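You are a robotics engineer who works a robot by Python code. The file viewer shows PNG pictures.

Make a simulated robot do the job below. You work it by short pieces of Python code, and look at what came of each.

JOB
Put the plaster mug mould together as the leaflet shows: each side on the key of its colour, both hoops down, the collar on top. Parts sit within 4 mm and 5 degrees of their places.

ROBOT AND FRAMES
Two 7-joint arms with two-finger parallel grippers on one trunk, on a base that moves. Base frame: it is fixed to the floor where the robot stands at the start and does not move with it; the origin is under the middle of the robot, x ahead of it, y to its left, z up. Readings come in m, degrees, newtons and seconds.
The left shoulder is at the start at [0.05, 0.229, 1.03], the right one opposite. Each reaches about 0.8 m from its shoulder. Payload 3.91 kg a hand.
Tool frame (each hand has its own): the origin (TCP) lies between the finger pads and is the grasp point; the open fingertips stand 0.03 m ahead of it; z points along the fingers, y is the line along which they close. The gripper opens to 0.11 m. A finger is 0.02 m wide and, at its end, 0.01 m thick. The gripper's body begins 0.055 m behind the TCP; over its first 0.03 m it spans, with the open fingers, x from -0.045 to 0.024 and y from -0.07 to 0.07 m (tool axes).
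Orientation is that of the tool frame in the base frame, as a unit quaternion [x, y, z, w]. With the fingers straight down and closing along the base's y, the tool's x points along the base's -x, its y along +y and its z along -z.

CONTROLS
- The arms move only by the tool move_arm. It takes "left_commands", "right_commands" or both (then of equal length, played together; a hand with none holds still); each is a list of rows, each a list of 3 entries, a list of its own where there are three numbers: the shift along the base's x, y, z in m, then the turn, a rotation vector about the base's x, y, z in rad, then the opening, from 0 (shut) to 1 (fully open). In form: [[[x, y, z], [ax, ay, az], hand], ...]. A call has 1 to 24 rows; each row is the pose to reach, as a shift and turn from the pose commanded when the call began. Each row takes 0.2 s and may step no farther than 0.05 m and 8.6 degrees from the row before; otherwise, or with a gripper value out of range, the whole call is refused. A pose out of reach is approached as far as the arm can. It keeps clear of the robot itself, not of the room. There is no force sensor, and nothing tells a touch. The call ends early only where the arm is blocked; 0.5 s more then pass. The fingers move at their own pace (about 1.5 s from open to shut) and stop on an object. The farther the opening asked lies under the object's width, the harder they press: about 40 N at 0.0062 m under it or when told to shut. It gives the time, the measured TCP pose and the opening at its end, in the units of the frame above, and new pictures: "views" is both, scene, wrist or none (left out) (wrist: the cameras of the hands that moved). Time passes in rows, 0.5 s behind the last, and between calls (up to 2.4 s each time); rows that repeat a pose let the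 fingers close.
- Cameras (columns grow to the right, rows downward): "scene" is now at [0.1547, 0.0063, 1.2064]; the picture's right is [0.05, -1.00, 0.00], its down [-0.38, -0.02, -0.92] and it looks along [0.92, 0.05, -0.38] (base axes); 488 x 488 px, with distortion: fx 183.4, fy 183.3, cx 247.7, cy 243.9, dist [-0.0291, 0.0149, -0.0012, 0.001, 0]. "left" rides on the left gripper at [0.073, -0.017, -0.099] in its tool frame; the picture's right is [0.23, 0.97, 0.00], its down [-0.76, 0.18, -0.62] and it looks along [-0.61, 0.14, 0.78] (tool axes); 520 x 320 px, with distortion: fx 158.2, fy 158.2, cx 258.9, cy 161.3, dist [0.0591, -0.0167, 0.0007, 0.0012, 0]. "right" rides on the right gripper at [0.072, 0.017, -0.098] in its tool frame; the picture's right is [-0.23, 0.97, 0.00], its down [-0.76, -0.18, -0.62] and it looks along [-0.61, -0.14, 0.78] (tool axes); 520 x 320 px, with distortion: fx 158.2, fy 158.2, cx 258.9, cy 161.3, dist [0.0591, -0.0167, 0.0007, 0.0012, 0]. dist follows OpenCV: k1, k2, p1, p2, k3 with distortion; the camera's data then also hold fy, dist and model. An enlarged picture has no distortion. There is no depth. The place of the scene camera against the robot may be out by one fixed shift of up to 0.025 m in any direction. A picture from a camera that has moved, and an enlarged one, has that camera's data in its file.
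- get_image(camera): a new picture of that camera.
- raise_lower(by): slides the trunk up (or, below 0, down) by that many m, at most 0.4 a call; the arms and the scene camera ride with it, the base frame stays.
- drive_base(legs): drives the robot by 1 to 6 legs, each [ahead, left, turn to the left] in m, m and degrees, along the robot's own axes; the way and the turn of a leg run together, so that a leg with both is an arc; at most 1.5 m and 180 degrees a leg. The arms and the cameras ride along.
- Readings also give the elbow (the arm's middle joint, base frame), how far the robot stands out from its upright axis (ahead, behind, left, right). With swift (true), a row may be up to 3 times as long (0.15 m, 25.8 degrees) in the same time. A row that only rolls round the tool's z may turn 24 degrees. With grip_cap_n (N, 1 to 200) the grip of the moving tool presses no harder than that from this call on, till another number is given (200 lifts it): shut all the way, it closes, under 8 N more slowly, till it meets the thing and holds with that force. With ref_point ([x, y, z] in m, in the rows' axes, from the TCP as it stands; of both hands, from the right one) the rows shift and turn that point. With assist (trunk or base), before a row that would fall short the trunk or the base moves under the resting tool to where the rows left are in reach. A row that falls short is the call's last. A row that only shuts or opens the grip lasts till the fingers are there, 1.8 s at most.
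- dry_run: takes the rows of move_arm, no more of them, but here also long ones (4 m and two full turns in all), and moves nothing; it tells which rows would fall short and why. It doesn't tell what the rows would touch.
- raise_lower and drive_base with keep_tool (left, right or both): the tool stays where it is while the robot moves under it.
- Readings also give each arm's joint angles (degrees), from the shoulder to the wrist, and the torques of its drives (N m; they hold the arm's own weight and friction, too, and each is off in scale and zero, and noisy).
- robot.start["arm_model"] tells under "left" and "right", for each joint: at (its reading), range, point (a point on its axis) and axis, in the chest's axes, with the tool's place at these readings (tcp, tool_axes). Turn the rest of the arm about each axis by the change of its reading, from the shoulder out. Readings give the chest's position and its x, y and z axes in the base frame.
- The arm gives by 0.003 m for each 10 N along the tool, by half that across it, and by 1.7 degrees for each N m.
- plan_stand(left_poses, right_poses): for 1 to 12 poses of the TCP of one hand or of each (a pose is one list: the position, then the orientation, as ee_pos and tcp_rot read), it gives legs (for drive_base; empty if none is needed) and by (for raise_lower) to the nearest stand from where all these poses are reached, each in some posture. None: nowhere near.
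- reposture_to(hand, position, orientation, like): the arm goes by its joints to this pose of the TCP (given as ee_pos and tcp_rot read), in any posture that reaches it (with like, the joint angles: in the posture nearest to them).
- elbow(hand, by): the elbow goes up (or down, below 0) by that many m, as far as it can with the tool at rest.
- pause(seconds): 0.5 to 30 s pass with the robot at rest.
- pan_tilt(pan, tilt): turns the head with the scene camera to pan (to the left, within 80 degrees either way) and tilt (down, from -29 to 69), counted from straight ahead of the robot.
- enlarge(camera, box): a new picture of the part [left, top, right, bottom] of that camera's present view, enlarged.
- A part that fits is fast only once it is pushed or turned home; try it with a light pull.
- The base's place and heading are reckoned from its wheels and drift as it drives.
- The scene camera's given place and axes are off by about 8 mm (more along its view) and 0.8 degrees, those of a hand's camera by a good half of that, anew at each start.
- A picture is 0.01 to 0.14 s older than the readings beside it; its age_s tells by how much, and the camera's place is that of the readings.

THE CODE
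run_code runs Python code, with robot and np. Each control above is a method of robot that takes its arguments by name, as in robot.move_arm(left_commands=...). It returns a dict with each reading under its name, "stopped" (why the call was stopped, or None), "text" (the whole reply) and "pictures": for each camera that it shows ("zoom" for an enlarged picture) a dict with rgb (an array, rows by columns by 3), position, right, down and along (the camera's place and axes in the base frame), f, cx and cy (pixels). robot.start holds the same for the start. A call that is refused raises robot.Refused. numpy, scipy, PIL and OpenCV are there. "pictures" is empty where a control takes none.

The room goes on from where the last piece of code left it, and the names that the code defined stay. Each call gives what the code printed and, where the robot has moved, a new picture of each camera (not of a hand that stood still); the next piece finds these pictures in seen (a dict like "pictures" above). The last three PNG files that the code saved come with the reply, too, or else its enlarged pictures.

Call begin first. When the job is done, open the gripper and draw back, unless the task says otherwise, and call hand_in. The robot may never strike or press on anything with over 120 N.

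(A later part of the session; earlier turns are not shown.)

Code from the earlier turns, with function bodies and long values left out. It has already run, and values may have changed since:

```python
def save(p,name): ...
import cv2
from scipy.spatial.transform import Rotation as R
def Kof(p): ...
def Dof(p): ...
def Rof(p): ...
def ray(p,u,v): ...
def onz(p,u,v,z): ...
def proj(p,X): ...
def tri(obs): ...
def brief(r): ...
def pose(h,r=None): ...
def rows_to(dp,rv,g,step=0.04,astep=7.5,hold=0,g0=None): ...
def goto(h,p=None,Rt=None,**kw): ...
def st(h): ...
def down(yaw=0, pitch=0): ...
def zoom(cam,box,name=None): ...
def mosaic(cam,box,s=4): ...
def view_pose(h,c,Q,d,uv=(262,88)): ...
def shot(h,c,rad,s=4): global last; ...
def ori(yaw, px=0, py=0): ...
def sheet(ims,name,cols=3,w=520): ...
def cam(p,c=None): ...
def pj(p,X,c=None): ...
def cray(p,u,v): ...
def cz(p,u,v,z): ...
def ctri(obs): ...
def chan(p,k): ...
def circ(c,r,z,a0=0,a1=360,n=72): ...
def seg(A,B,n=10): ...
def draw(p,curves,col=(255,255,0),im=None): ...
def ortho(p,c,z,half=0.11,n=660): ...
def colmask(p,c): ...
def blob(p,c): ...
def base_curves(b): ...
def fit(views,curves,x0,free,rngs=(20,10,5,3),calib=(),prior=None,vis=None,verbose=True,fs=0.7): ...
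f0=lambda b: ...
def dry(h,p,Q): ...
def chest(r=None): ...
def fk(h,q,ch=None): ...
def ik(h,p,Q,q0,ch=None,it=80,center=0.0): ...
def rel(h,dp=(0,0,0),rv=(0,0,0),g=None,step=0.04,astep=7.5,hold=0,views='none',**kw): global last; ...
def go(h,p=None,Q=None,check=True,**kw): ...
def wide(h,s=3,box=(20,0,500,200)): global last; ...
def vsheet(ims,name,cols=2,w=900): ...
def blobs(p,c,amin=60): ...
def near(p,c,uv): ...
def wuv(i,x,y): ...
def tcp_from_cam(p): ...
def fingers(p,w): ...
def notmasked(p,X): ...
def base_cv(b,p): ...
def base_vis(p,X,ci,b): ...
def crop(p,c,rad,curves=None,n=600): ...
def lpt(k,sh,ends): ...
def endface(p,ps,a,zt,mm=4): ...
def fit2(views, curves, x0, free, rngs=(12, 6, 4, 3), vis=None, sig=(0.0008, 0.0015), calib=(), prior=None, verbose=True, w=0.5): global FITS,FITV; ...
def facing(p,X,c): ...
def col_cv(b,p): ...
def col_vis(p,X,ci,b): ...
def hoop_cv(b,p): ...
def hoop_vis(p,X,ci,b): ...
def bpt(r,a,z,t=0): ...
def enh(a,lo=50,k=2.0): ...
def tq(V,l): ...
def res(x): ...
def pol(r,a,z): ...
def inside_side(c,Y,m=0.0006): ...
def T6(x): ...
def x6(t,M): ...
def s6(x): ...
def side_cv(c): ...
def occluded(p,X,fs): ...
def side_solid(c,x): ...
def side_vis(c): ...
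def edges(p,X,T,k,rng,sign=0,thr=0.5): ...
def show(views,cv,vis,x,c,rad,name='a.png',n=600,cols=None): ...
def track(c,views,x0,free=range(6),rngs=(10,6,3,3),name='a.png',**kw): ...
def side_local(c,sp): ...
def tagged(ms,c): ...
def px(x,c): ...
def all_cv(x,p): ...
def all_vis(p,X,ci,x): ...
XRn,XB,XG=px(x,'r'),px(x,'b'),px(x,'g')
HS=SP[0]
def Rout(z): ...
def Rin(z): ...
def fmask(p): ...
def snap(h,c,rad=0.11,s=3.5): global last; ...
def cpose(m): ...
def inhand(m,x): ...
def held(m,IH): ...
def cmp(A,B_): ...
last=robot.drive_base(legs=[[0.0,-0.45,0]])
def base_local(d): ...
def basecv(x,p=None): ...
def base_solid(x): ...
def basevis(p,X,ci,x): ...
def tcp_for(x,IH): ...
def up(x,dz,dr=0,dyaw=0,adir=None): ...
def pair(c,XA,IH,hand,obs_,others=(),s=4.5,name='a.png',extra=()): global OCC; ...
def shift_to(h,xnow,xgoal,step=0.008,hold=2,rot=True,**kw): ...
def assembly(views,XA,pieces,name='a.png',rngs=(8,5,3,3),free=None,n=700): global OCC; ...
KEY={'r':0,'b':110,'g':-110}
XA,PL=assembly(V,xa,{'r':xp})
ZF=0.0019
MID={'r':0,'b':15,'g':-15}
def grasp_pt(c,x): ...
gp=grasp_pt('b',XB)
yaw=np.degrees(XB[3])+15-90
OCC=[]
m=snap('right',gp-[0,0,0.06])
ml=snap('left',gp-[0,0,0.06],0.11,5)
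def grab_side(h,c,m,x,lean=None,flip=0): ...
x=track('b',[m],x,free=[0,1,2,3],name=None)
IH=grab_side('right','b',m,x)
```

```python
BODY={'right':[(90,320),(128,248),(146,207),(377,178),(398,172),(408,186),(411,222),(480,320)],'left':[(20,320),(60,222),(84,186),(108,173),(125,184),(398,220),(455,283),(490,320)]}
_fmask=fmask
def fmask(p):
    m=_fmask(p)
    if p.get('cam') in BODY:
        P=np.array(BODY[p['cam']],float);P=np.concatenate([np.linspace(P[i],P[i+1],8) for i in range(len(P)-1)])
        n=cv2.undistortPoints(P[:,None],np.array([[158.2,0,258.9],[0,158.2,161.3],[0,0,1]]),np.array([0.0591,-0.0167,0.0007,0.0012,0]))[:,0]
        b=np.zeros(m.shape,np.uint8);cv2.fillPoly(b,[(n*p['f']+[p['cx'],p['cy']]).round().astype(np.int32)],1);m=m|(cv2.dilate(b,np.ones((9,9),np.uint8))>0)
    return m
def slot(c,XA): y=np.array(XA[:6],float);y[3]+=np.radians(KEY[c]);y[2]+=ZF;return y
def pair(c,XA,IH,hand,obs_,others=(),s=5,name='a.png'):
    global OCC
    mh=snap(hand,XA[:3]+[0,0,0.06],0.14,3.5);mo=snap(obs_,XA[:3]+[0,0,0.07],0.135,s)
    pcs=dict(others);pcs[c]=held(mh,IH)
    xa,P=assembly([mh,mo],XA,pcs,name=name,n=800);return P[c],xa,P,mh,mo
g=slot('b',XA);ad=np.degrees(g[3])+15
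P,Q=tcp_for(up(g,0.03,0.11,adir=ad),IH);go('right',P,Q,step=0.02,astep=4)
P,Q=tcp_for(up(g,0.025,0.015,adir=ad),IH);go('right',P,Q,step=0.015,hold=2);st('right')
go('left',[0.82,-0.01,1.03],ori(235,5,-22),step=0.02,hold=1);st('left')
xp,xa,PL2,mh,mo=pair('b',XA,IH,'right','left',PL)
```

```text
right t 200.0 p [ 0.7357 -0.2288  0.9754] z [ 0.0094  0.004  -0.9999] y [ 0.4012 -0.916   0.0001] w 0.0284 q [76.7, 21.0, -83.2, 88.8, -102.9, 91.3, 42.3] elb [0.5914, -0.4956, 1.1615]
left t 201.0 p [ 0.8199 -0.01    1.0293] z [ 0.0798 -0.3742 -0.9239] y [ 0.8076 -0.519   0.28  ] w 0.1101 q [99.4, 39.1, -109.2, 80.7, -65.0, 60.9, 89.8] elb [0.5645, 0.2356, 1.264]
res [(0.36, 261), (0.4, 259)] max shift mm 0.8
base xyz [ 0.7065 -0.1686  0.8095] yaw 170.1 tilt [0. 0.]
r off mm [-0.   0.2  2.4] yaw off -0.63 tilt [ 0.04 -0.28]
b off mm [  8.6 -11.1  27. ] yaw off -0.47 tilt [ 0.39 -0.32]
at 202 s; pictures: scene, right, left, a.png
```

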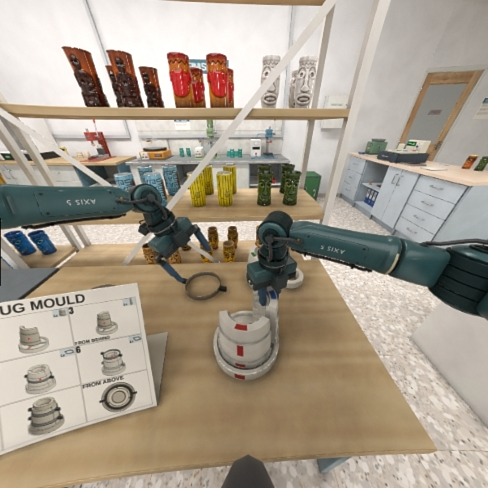

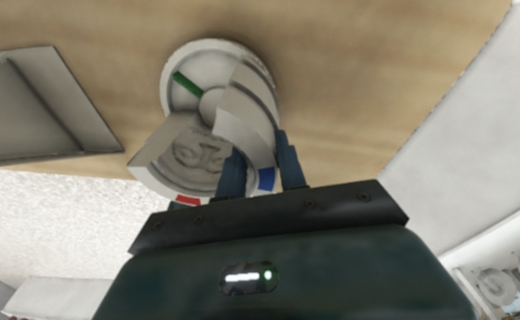

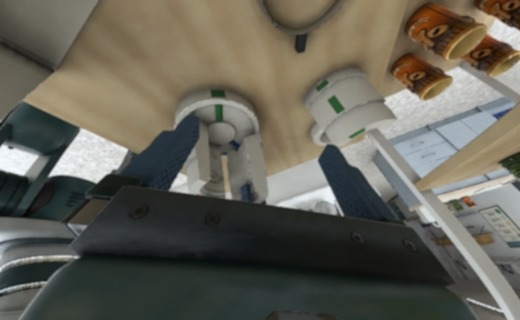

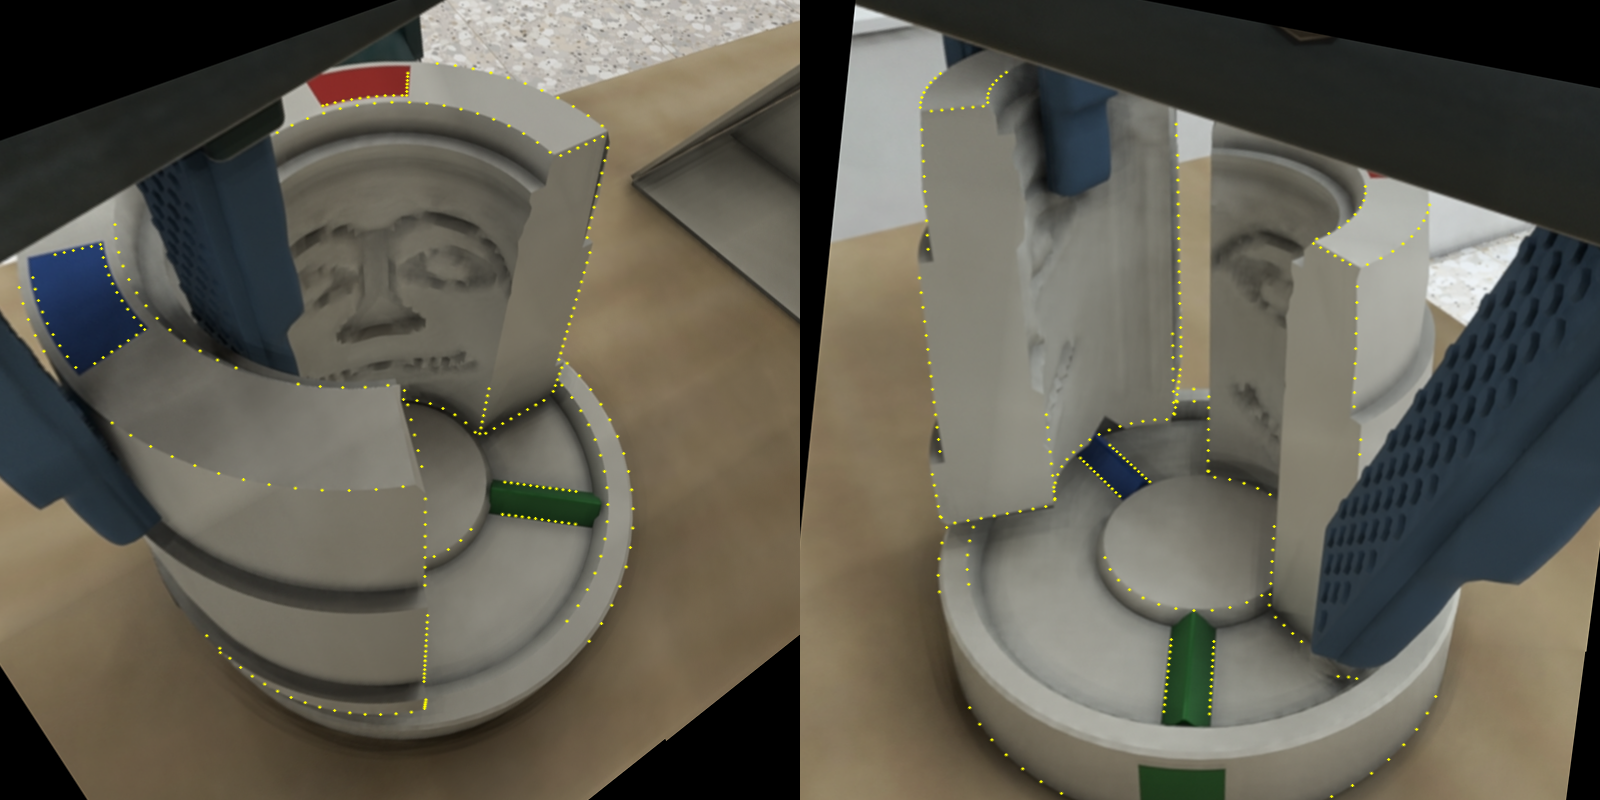

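```python
g=slot('b',xa)
shift_to('right',xp,up(g,0.012,0.0025,adir=ad),step=0.004);st('right');print(last['right_joint torques'])
xp,xa,PL2,mh,mo=pair('b',xa,IH,'right','left',PL)
```

```text
shift [ -6.4  10.  -12.9] turn [-0.39  0.32  0.47]
right t 203.5 p [ 0.7278 -0.2188  0.9634] z [-0.0022 -0.0087 -1.    ] y [ 0.407  -0.9134  0.007 ] w 0.0284 q [75.7, 19.4, -84.2, 88.5, -103.6, 91.1, 43.3] elb [0.5914, -0.4874, 1.1567]
[15.39, -0.04, 8.12, 1.36, -0.14, -0.01, -0.08]
res [(0.42, 253), (0.39, 252)] max shift mm 0.4
base xyz [ 0.7058 -0.1679  0.8105] yaw 170.0 tilt [0. 0.]
r off mm [-0.2  0.2  2. ] yaw off -0.53 tilt [ 0.19 -0.31]
b off mm [-0.3 -3.4 15.3] yaw off 0.07 tilt [-0.08  0.11]
at 205 s; pictures: scene, right, a.png
```

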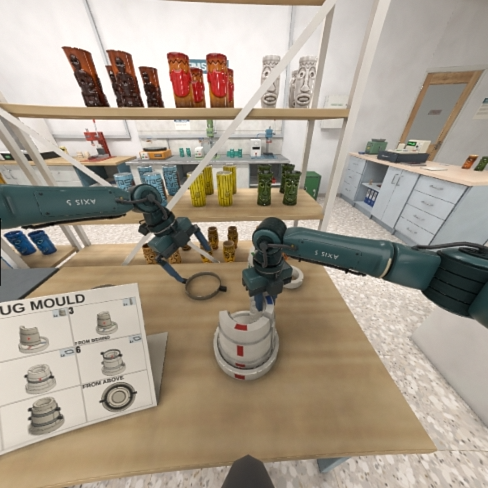

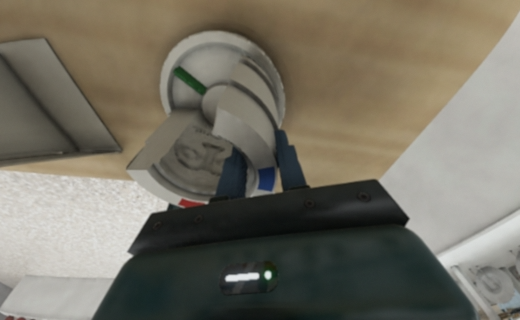

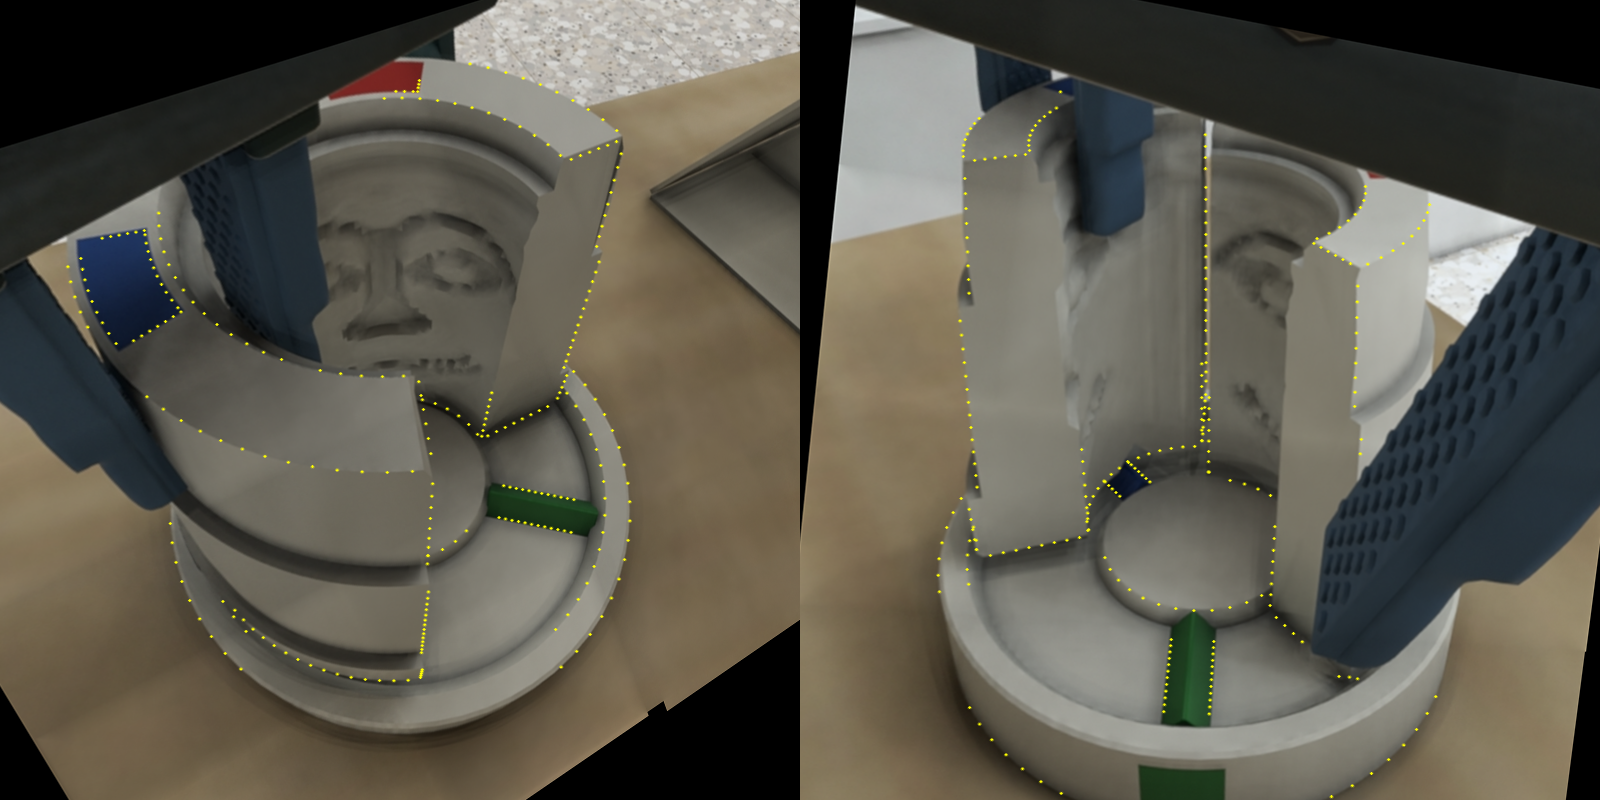

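```python
rel('right',[0.0007,0.0022,-0.008],step=0.003,hold=2);st('right');print(last['right_joint torques'])
xp,xa,PL2,mh,mo=pair('b',xa,IH,'right','left',PL);print(last['right_joint torques'])
```

```text
right t 205.6 p [ 0.7283 -0.2165  0.9561] z [-0.0022 -0.0087 -1.    ] y [ 0.407  -0.9134  0.007 ] w 0.0284 q [75.0, 18.9, -84.7, 87.6, -104.3, 90.2, 43.0] elb [0.5954, -0.4836, 1.1525]
[16.06, 0.21, 8.09, 1.64, -0.11, 0.02, -0.07]
res [(0.52, 252), (0.45, 246)] max shift mm 0.2
base xyz [ 0.7057 -0.1684  0.81  ] yaw 170.0 tilt [0. 0.]
r off mm [-0.3  0.7  2.1] yaw off -0.41 tilt [ 0.36 -0.19]
b off mm [ 0.3 -0.8  7.5] yaw off 0.08 tilt [-0.06  0.28]
[15.85, 0.42, 8.33, 1.61, -0.18, -0.03, -0.06]
at 207 s; pictures: scene, right, a.png
```

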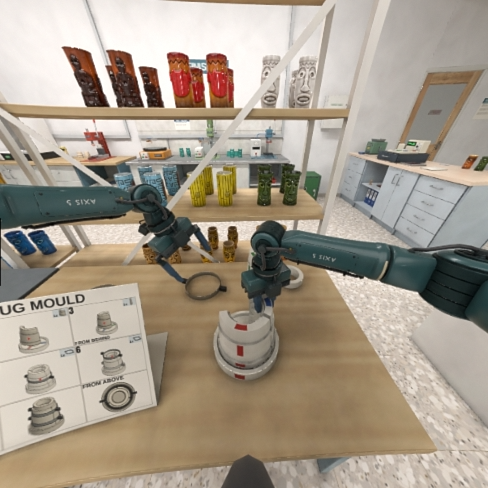

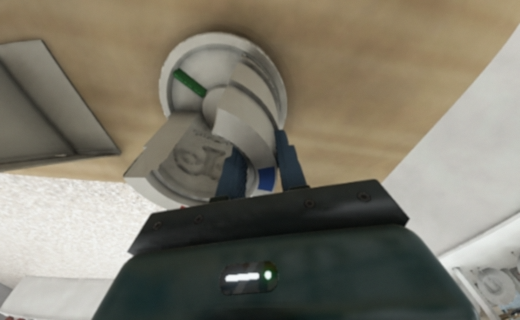

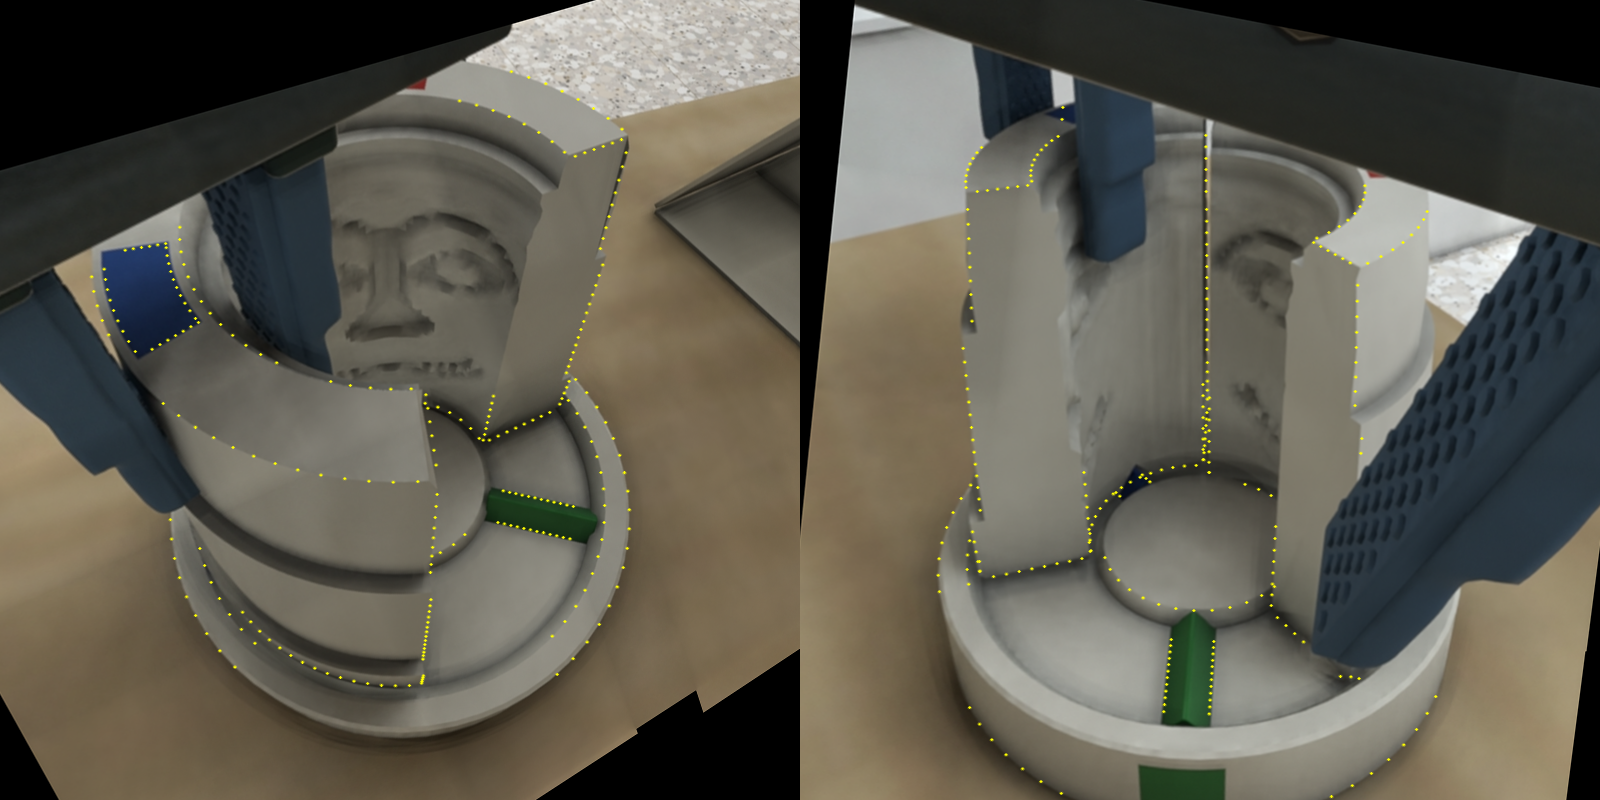

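```python
rel('right',[0,0.0003,-0.0085],step=0.002,hold=2);st('right');print(last['right_joint torques'])
xp,xa,PL2,mh,mo=pair('b',xa,IH,'right','left',PL);print(last['right_joint torques'])
```

```text
right t 208.1 p [ 0.7287 -0.2163  0.9502] z [ 0.0021 -0.0098 -0.9999] y [ 0.4052 -0.9142  0.0098] w 0.0284 q [74.6, 18.8, -85.0, 87.3, -104.8, 89.6, 43.0] elb [0.5944, -0.484, 1.1513]
[12.71, 0.27, 6.22, 1.13, -0.09, -0.27, -0.13]
res [(0.52, 248), (0.39, 241)] max shift mm 0.6
base xyz [ 0.7058 -0.1689  0.8101] yaw 169.9 tilt [0. 0.]
r off mm [-0.4  0.6  1.9] yaw off -0.46 tilt [ 0.34 -0.22]
b off mm [ 1.1 -0.1  2.2] yaw off 0.05 tilt [ 0.01 -0.01]
[12.52, 0.28, 5.82, 0.96, 0.0, -0.24, -0.07]
at 209 s; pictures: scene, right, a.png
```

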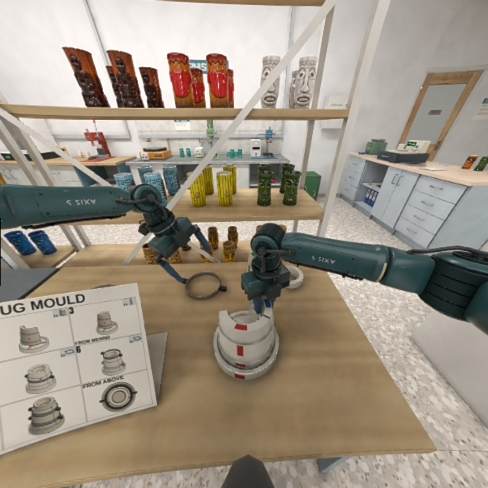

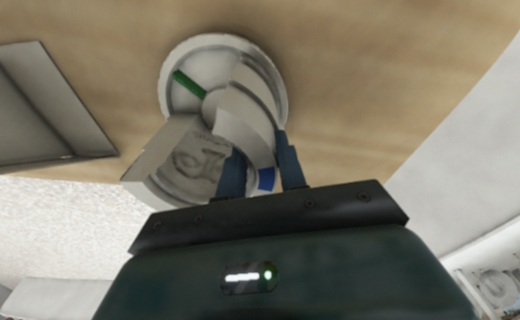

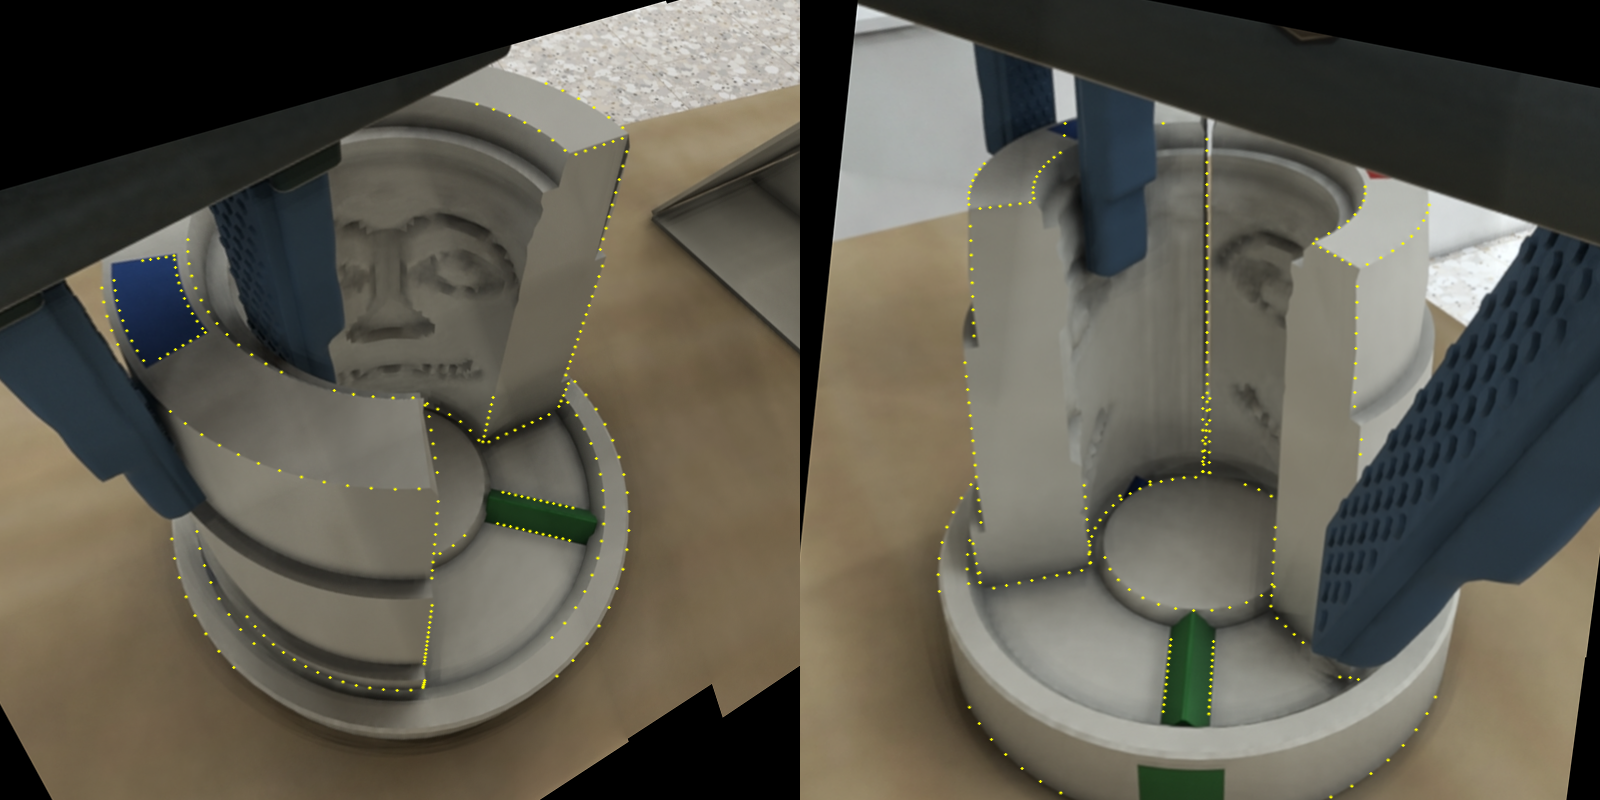

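```python
rel('right',[-0.0008,0,0.0012],hold=2);print(last['right_joint torques'])
rel('right',g=0.35,hold=3);rel('right',g=0.5,hold=2)
rel('right',[0,0,0.08],step=0.015,hold=1);st('right')
go('right',[0.73,-0.20,1.10],ori(-155,0,0),g=0.55,hold=1)
V=[snap('right',xa[:3]+[0,0,0.07],0.14),snap('left',xa[:3]+[0,0,0.07],0.14,5)]
XA,PL=assembly(V,xa,PL2)
gp=grasp_pt('g',XG);print(gp,np.degrees(XG[3]))
for rx,ry in ((0.26,-0.17),(0.31,-0.17),(0.31,-0.05),(0.33,0.0)):
  for lean in (0,15,25):
    for cz_ in (1.23,1.15):
        Qg=R.from_rotvec(-np.radians(lean)*pol(1,99,0))*down(9-180)
        q,e,mg,pts=ik('right',gp,Qg,[80,20,-90,50,-90,70,20],ch=(np.array([rx,ry,cz_]),np.eye(3)));print(rx,ry,lean,cz_,q.round(0),round(e,4),Qg.as_matrix()[:,2].round(2))
```

```text
[13.06, -0.23, 6.47, 0.91, -0.07, -0.04, -0.13]
right t 213.6 p [ 0.7289 -0.2162  1.0281] z [ 0.0012 -0.0059 -1.    ] y [ 0.4069 -0.9134  0.0059] w 0.0552 q [81.3, 19.2, -80.3, 89.9, -98.5, 96.9, 44.6] elb [0.5996, -0.4837, 1.1856]
res [(0.18, 358), (0.4, 291)] max shift mm 0.6
base xyz [ 0.7061 -0.1686  0.8118] yaw 169.9 tilt [0. 0.]
r off mm [-0.4  0.5  1.6] yaw off -0.33 tilt [ 0.13 -0.1 ]
b off mm [ 1.  -0.3  1.5] yaw off 0.1 tilt [ 0.06 -0.14]
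[ 0.9808 -0.192   0.9198] 114.06489210180584
0.26 -0.17 0 1.23 [ 79.  -7. -94.  20. -90.  76.  19.] 0.0938 [ 0.  0. -1.]
0.26 -0.17 0 1.15 [ 86.  -7. -93.  20. -89.  82.  18.] 0.0834 [ 0.  0. -1.]
0.26 -0.17 15 1.23 [ 78.  -7. -97.  20. -94.  62.  21.] 0.0548 [ 0.26  0.04 -0.97]
0.26 -0.17 15 1.15 [ 86.  -8. -94.  20. -93.  69.  20.] 0.0423 [ 0.26  0.04 -0.97]
0.26 -0.17 25 1.23 [  78.   -7. -102.   21.  -95.   51.   25.] 0.0268 [ 0.42  0.07 -0.91]
0.26 -0.17 25 1.15 [ 84. -17. -92.   2. -95.  60.  12.] 0.0173 [ 0.42  0.07 -0.91]
0.31 -0.17 0 1.23 [ 79.  -8. -95.  20. -90.  77.  20.] 0.0502 [ 0.  0. -1.]
0.31 -0.17 0 1.15 [ 87.  -9. -93.  20. -89.  84.  20.] 0.0402 [ 0.  0. -1.]
0.31 -0.17 15 1.23 [ 77. -18. -94.   2. -94.  63.  12.] 0.0101 [ 0.26  0.04 -0.97]
0.31 -0.17 15 1.15 [ 86.  -9. -92.  20. -95.  71.  22.] 0.0 [ 0.26  0.04 -0.97]
0.31 -0.17 25 1.23 [  78.   -1.  -98.   37. -106.   55.   36.] 0.0 [ 0.42  0.07 -0.91]
0.31 -0.17 25 1.15 [  86.    3.  -96.   45. -104.   63.   39.] 0.0 [ 0.42  0.07 -0.91]
0.31 -0.05 0 1.23 [ 79.   2. -94.  20. -89.  77.   9.] 0.0252 [ 0.  0. -1.]
0.31 -0.05 0 1.15 [ 87.   2. -93.  20. -88.  85.   9.] 0.0155 [ 0.  0. -1.]
0.31 -0.05 15 1.23 [ 79.  10. -94.  37. -97.  63.  20.] 0.0 [ 0.26  0.04 -0.97]
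0.31 -0.05 15 1.15 [ 86.  14. -93.  45. -96.  71.  23.] 0.0 [ 0.26  0.04 -0.97]
0.31 -0.05 25 1.23 [  79.   18.  -97.   53. -106.   54.   33.] 0.0 [ 0.42  0.07 -0.91]
0.31 -0.05 25 1.15 [  86.   21.  -95.   59. -103.   61.   34.] 0.0 [ 0.42  0.07 -0.91]
0.33 0.0 0 1.23 [ 79.   0. -92.   8. -89.  78.  -2.] 0.0021 [ 0.  0. -1.]
0.33 0.0 0 1.15 [ 87.   9. -92.  26. -89.  86.   8.] 0.0002 [ 0.  0. -1.]
0.33 0.0 15 1.23 [ 79.  22. -95.  51. -98.  63.  23.] 0.0001 [ 0.26  0.04 -0.97]
0.33 0.0 15 1.15 [ 87.  25. -93.  57. -96.  71.  25.] 0.0001 [ 0.26  0.04 -0.97]
0.33 0.0 25 1.23 [  79.   28.  -97.   63. -108.   53.   33.] 0.0 [ 0.42  0.07 -0.91]
0.33 0.0 25 1.15 [  86.   31.  -94.   69. -104.   61.   33.] 0.0 [ 0.42  0.07 -0.91]
at 216 s; pictures: scene, right, a.png
```

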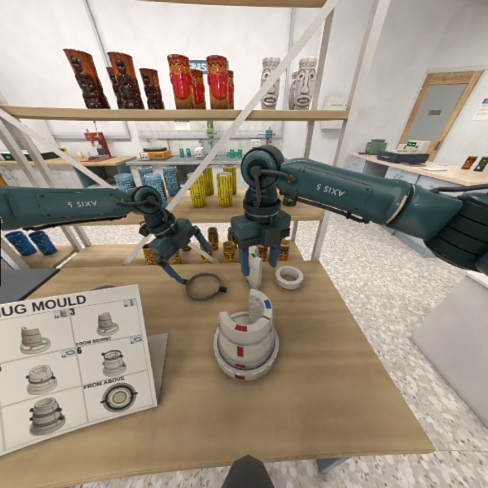

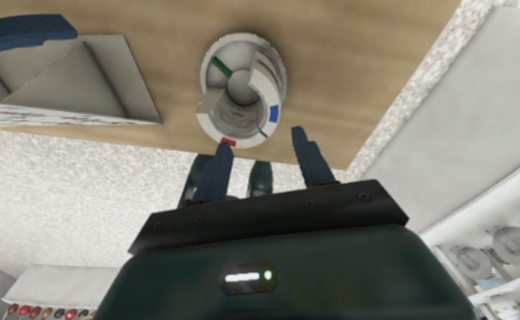

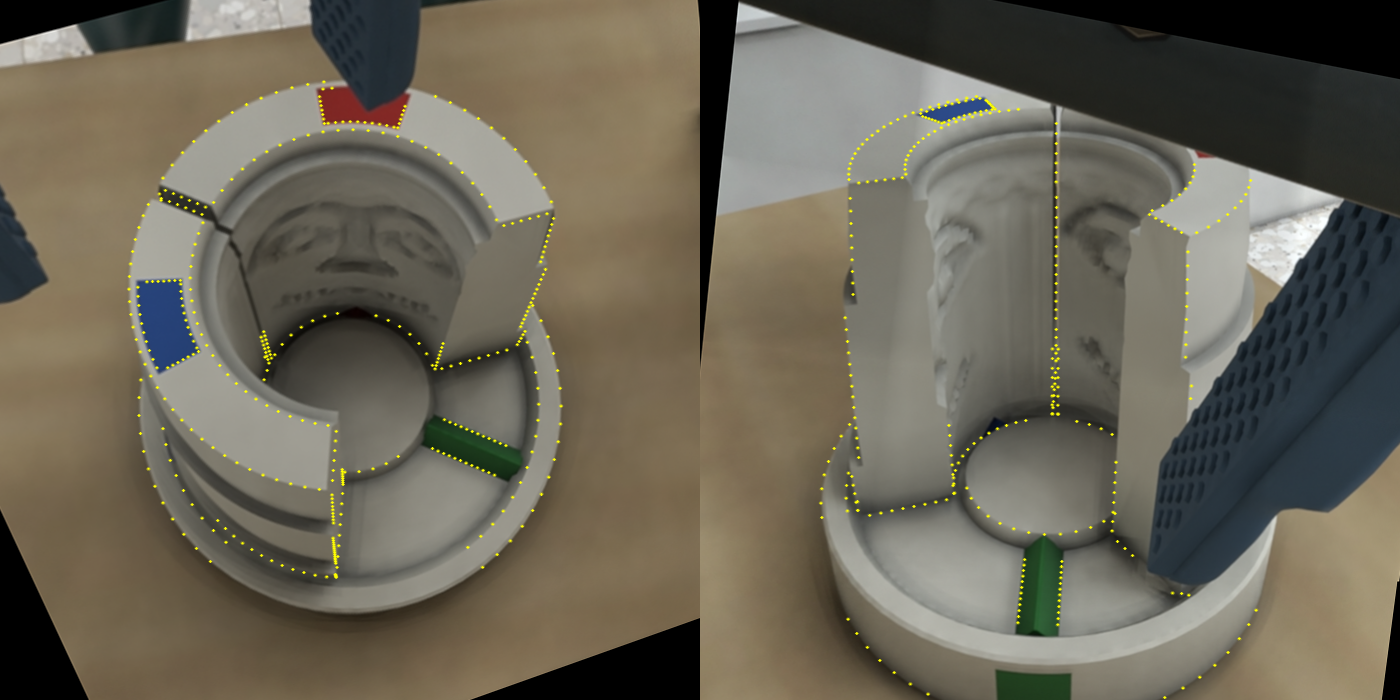

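```python
go('left',[0.78,0.0,1.15],ori(235,5,-10));go('right',[0.72,-0.30,1.10],ori(-170,10,0))
t0=last['time_s'];last=robot.drive_base(legs=[[0.05,0.14,0.9]]);brief(last);print(last['time_s']-t0)
```

```text
stopped stopped in leg 1: the robot was blocked (the scanner: something stands in the base's way); the commanded pose is now the measured one
time_s 223.6
left_ee_pos [0.8155, 0.1007, 1.1478]
left_tcp_rot [0.88, 0.464, 0.0, 0.101]
left_grip_width 0.1101
left_joint angles [117.2, 39.4, -110.6, 89.4, -66.1, 76.8, 101.5]
left_elbow [0.5753, 0.336, 1.338]
right_ee_pos [0.7571, -0.1972, 1.1015]
right_tcp_rot [0.991, 0.094, 0.091, 0.004]
right_grip_width 0.0602
right_joint angles [88.7, 36.2, -77.6, 106.8, -97.3, 97.4, 57.9]
right_elbow [0.6039, -0.4703, 1.2278]
robot x, y, heading [0.2933, -0.0722, -0.4]
chest position [0.2953, -0.0712, 1.2285]
trunk travel left (down, up) [-0.449, 0.054]
5.400000000000006
at 224 s; pictures: scene, right, left
```

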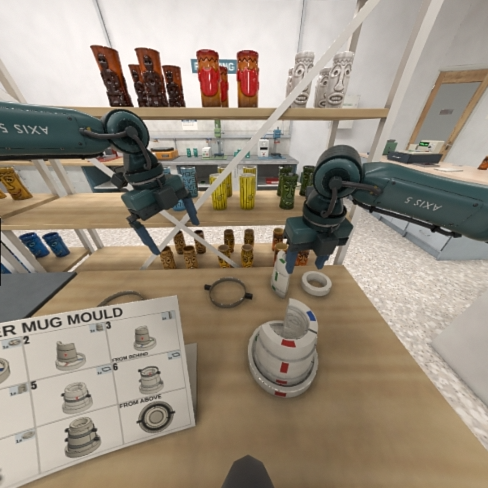

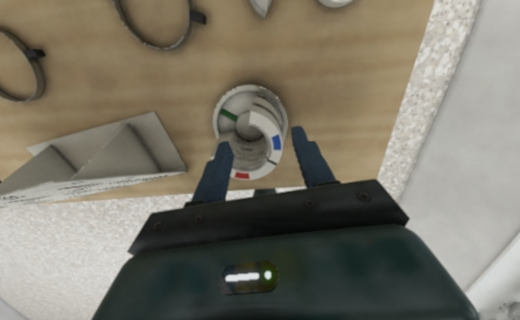

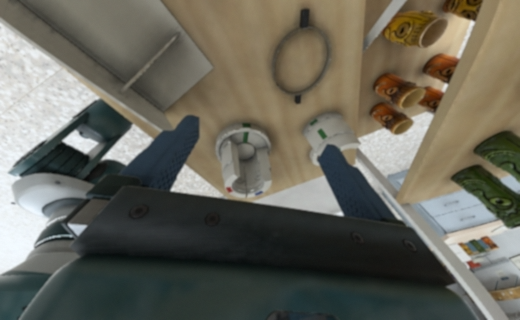

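```python
go('right',[0.66,-0.50,1.10],ori(-200,5,10));go('right',[0.50,-0.66,1.02],ori(-265,0,25));go('right',[0.46,-0.68,0.88],ori(-265,0,45),hold=1);st('right')
m=wide('right');save(m,'a.png');SV=m
```

```text
right t 229.5 p [ 0.459  -0.68    0.8822] z [ 0.0029  0.7054 -0.7088] y [-0.9957 -0.0638 -0.0676] w 0.0602 q [62.6, 90.4, -122.3, 51.5, -21.4, 88.0, 17.4] elb [0.3492, -0.6092, 1.2074]
at 230 s; pictures: scene, right, a.png
```

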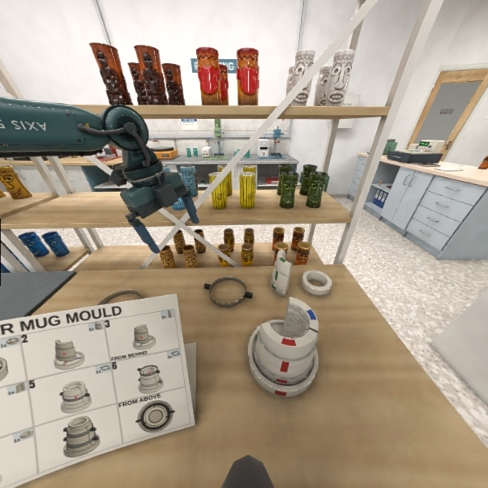

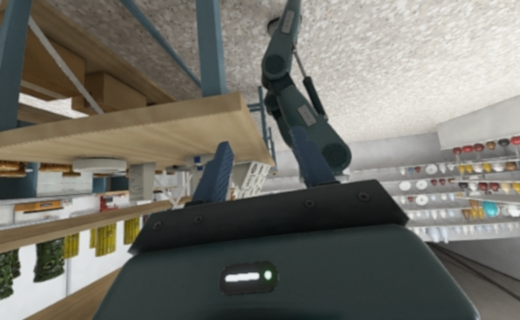

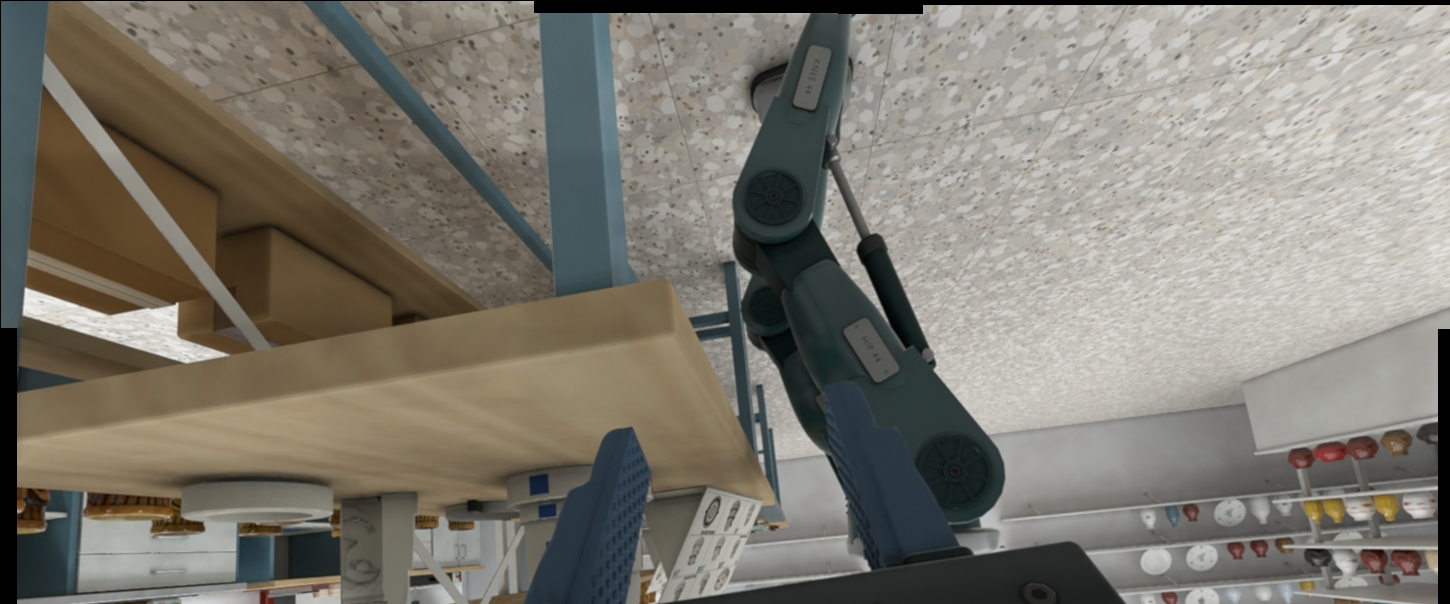

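```python
go('right',[0.50,-0.66,1.03],ori(-265,0,25));go('right',[0.68,-0.48,1.10],ori(-200,5,10));go('right',[0.85,-0.28,1.09],ori(-171,20,0),hold=1);st('right')
for lean in (15,20,25,30):
    for cz_ in (1.23,1.17):
        Qg=R.from_rotvec(-np.radians(lean)*pol(1,99,0))*down(9-180)
        q,e,mg,pts=ik('right',gp,Qg,[80,20,-90,50,-90,70,20],ch=(np.array([0.295,-0.071,cz_]),np.eye(3)));print(lean,cz_,q.round(0),round(e,4))
        g=slot('g',XA);Qf=R.from_euler('z',g[3]-XG[3])*Qg
        q,e,mg,pts=ik('right',grasp_pt('g',g),Qf,[80,20,-90,90,-90,70,90],ch=(np.array([0.295,-0.071,cz_]),np.eye(3)));print('   place',q.round(0),round(e,4),pts[5])
```

```text
right t 235.9 p [ 0.8511 -0.2788  1.0915] z [ 0.3457  0.0014 -0.9384] y [ 0.1467 -0.9878  0.0525] w 0.0602 q [84.9, 41.6, -74.1, 94.0, -108.5, 89.7, 40.4] elb [0.5866, -0.4927, 1.2065]
15 1.23 [ 78.  -1. -92.  18. -95.  63.  11.] 0.0002
   place [  87.   18. -104.   98. -107.   85.  128.] 0.0 [ 0.7103 -0.0949  1.1352]
15 1.17 [ 84.   5. -92.  30. -95.  69.  17.] 0.0001
   place [  93.   19. -100.  101. -101.   90.  127.] 0.0 [ 0.7103 -0.0949  1.1352]
20 1.23 [ 78.   7. -94.  34. -99.  58.  21.] 0.0
   place [  88.   16. -106.   99. -110.   87.  131.] 0.0002 [ 0.6991 -0.0838  1.1303]
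20 1.17 [ 84.  11. -93.  42. -99.  64.  24.] 0.0
   place [  94.   17. -102.  102. -104.   92.  130.] 0.0001 [ 0.6991 -0.0838  1.1303]
25 1.23 [  78.   12.  -96.   44. -104.   53.   29.] 0.0
   place [  88.   14. -107.   99. -113.   90.  134.] 0.0 [ 0.6884 -0.0729  1.1239]
25 1.17 [  84.   15.  -95.   50. -103.   59.   31.] 0.0
   place [  95.   15. -103.  102. -107.   94.  133.] 0.0 [ 0.6884 -0.0729  1.1239]
30 1.23 [  78.   15.  -98.   51. -110.   49.   36.] 0.0001
   place [  89.   12. -109.  100. -116.   93.  137.] 0.0 [ 0.678  -0.0625  1.1162]
30 1.17 [  84.   18.  -96.   56. -108.   55.   37.] 0.0
   place [  95.   13. -105.  103. -109.   96.  135.] 0.0 [ 0.678  -0.0625  1.1162]
at 236 s; pictures: scene, right
```

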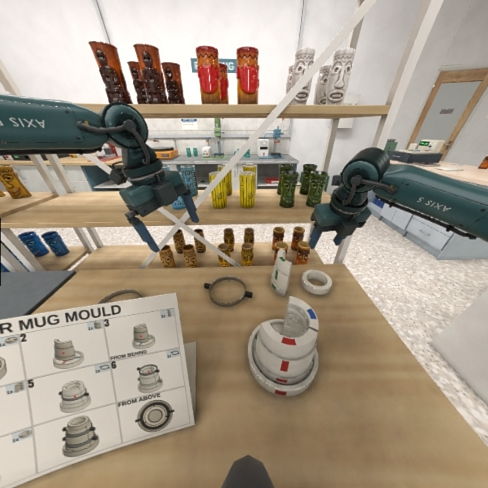

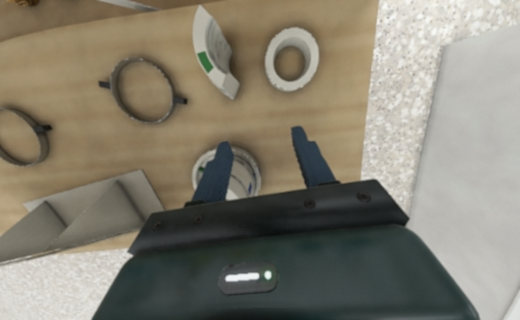

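```python
LEAN=R.from_rotvec(-np.radians(20)*pol(1,99,0))
def grasp_pt(c,x):
    p=x[:3]+pol(0.0545,np.degrees(x[3])+MID[c],HS-0.009)
    if c=='g': p=p-pol(0.0055,np.degrees(x[3])+MID[c]-90,0)
    return p
gp=grasp_pt('g',XG);Qg=LEAN*down(np.degrees(XG[3])-15-90-180)
go('right',gp+[-0.02,0,0.13],Qg);go('right',gp+[0,0,0.075],Qg,step=0.02,hold=2);st('right')
print(dry('right',gp,Qg)['text']);OCC=[]
m=snap('right',gp-[0,0,0.06]);x=track('g',[m],XG,free=[0,1,2,3],rngs=(20,10,5,3));print(s6(XG))
```

```text
right t 238.2 p [ 0.9732 -0.1946  0.997 ] z [ 0.343   0.056  -0.9377] y [ 0.1638 -0.9865  0.001 ] w 0.0602 q [80.2, 12.9, -77.3, 47.8, -112.6, 72.7, 25.0] elb [0.6445, -0.3524, 1.1744]
every row is in reach
res [(1.1, 103)] max shift mm 0.0
g xyz [ 0.9935 -0.2475  0.7848] yaw 115.9 tilt [0. 0.]
xyz [ 0.9894 -0.2463  0.7819] yaw 114.1 tilt [0. 0.]
at 239 s; pictures: scene, right, a.png
```

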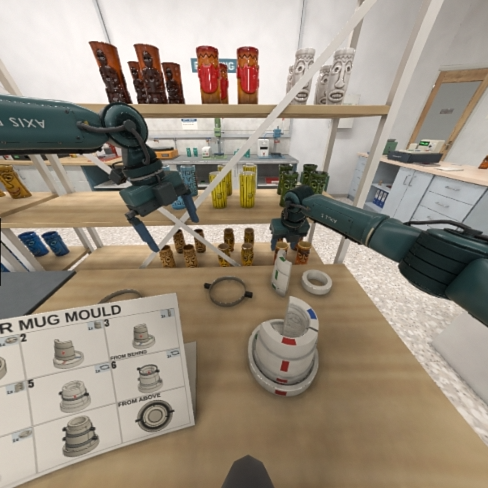

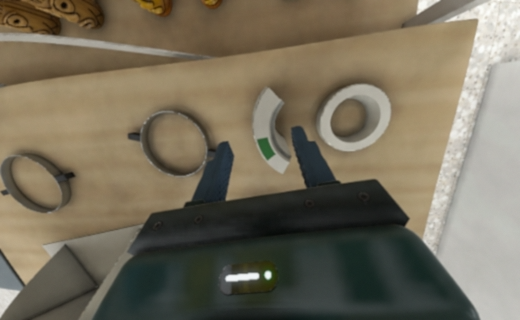

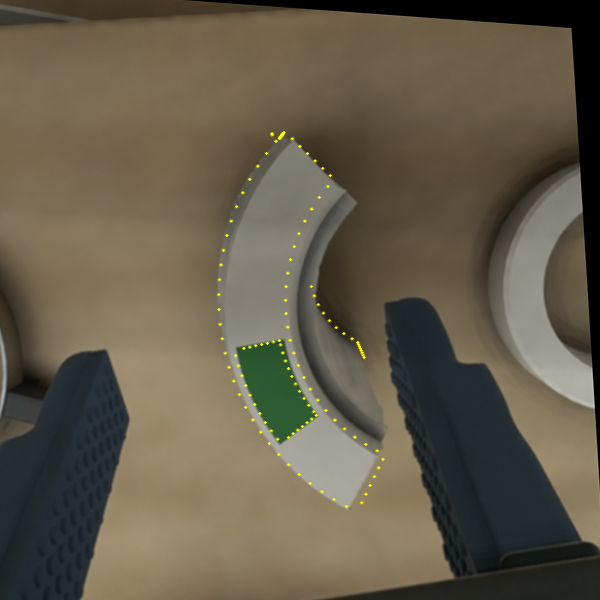

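```python
ml=snap('left',gp-[0,0,0.06],0.11,5)
x=track('g',[ml],XG,free=[0,1,3],rngs=(10,6,3),name=None)
x=track('g',[m,ml],x,free=[0,1,2,3],rngs=(7,4,3,3));print(FITS.x[4:].reshape(-1,6)*1000)
x=track('g',[m],x,free=[0,1,2,3],rngs=(4,3,3),name='b.png')
```

```text
res [(0.26, 101)] max shift mm 0.1
g xyz [ 0.9892 -0.2477  0.7819] yaw 114.0 tilt [0. 0.]
res [(0.35, 113), (0.43, 102)] max shift mm 0.4
g xyz [ 0.9901 -0.2485  0.7802] yaw 114.0 tilt [0. 0.]
[[ 0.0536  0.3606 -0.1829  0.0648  0.4204  0.1079]
 [ 0.2009 -0.3389  0.1058  0.4588  0.3093 -0.1712]]
res [(0.39, 111)] max shift mm 0.0
g xyz [ 0.9903 -0.2482  0.7787] yaw 113.6 tilt [0. 0.]
at 239 s; pictures: scene, a.png, b.png
```

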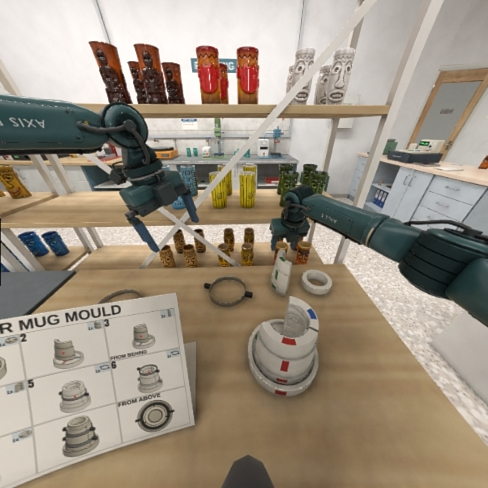

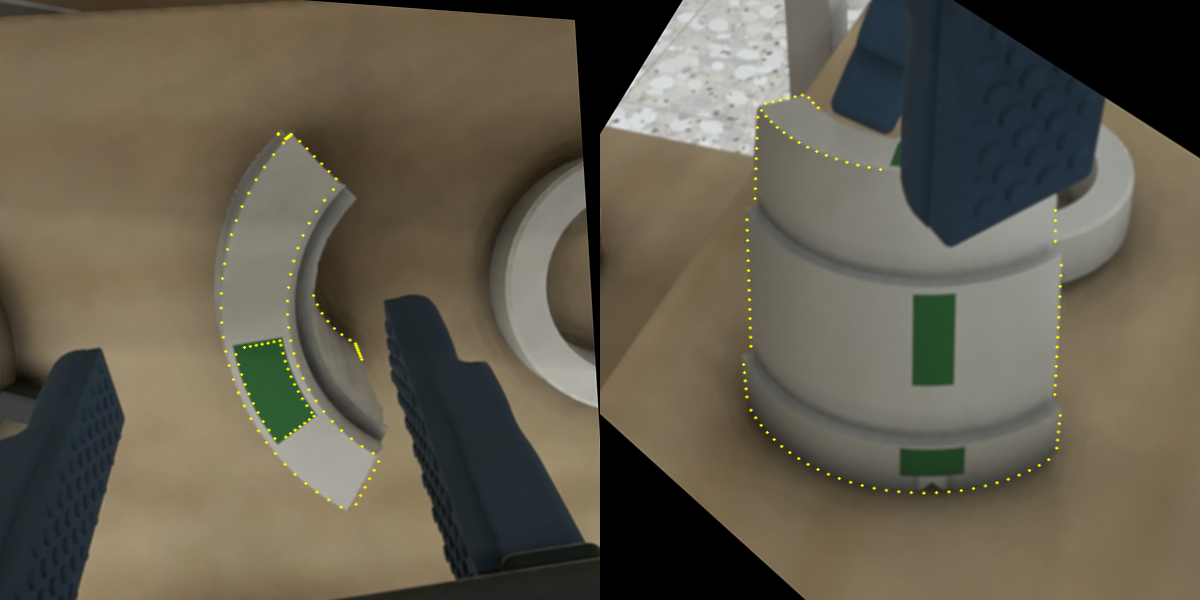

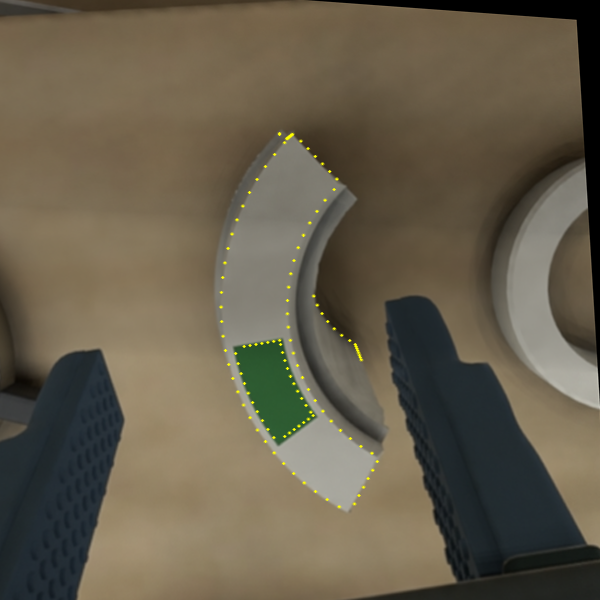

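```python
x=np.array([0.9902,-0.2484,0.782,np.radians(114),0,0])
gp=grasp_pt('g',x);P,Q=cpose(m);d=gp-P;print(d)
rel('right',[d[0],d[1],0],(Qg*Q.inv()).as_rotvec(),hold=1)
rel('right',[0,0,d[2]],step=0.015,hold=2);st('right')
m1=snap('right',gp-[0,0,0.06]);x1=track('g',[m1],x,free=[0,1,2,3],rngs=(6,4,3));d=grasp_pt('g',x1)-cpose(m1)[0];print('left over',d*1000)
```

```text
[ 0.0022 -0.0008 -0.0762]
right t 241.6 p [ 0.9743 -0.1959  0.9202] z [ 0.3359  0.0517 -0.9405] y [ 0.1538 -0.9881  0.0006] w 0.0602 q [74.1, 9.0, -78.9, 38.9, -113.9, 64.4, 22.1] elb [0.6427, -0.3307, 1.138]
res [(0.71, 93)] max shift mm 0.0
g xyz [ 0.9915 -0.2485  0.7799] yaw 114.2 tilt [0. 0.]
left over [-0.3719 -0.1463 -0.869 ]
at 242 s; pictures: scene, right, a.png
```

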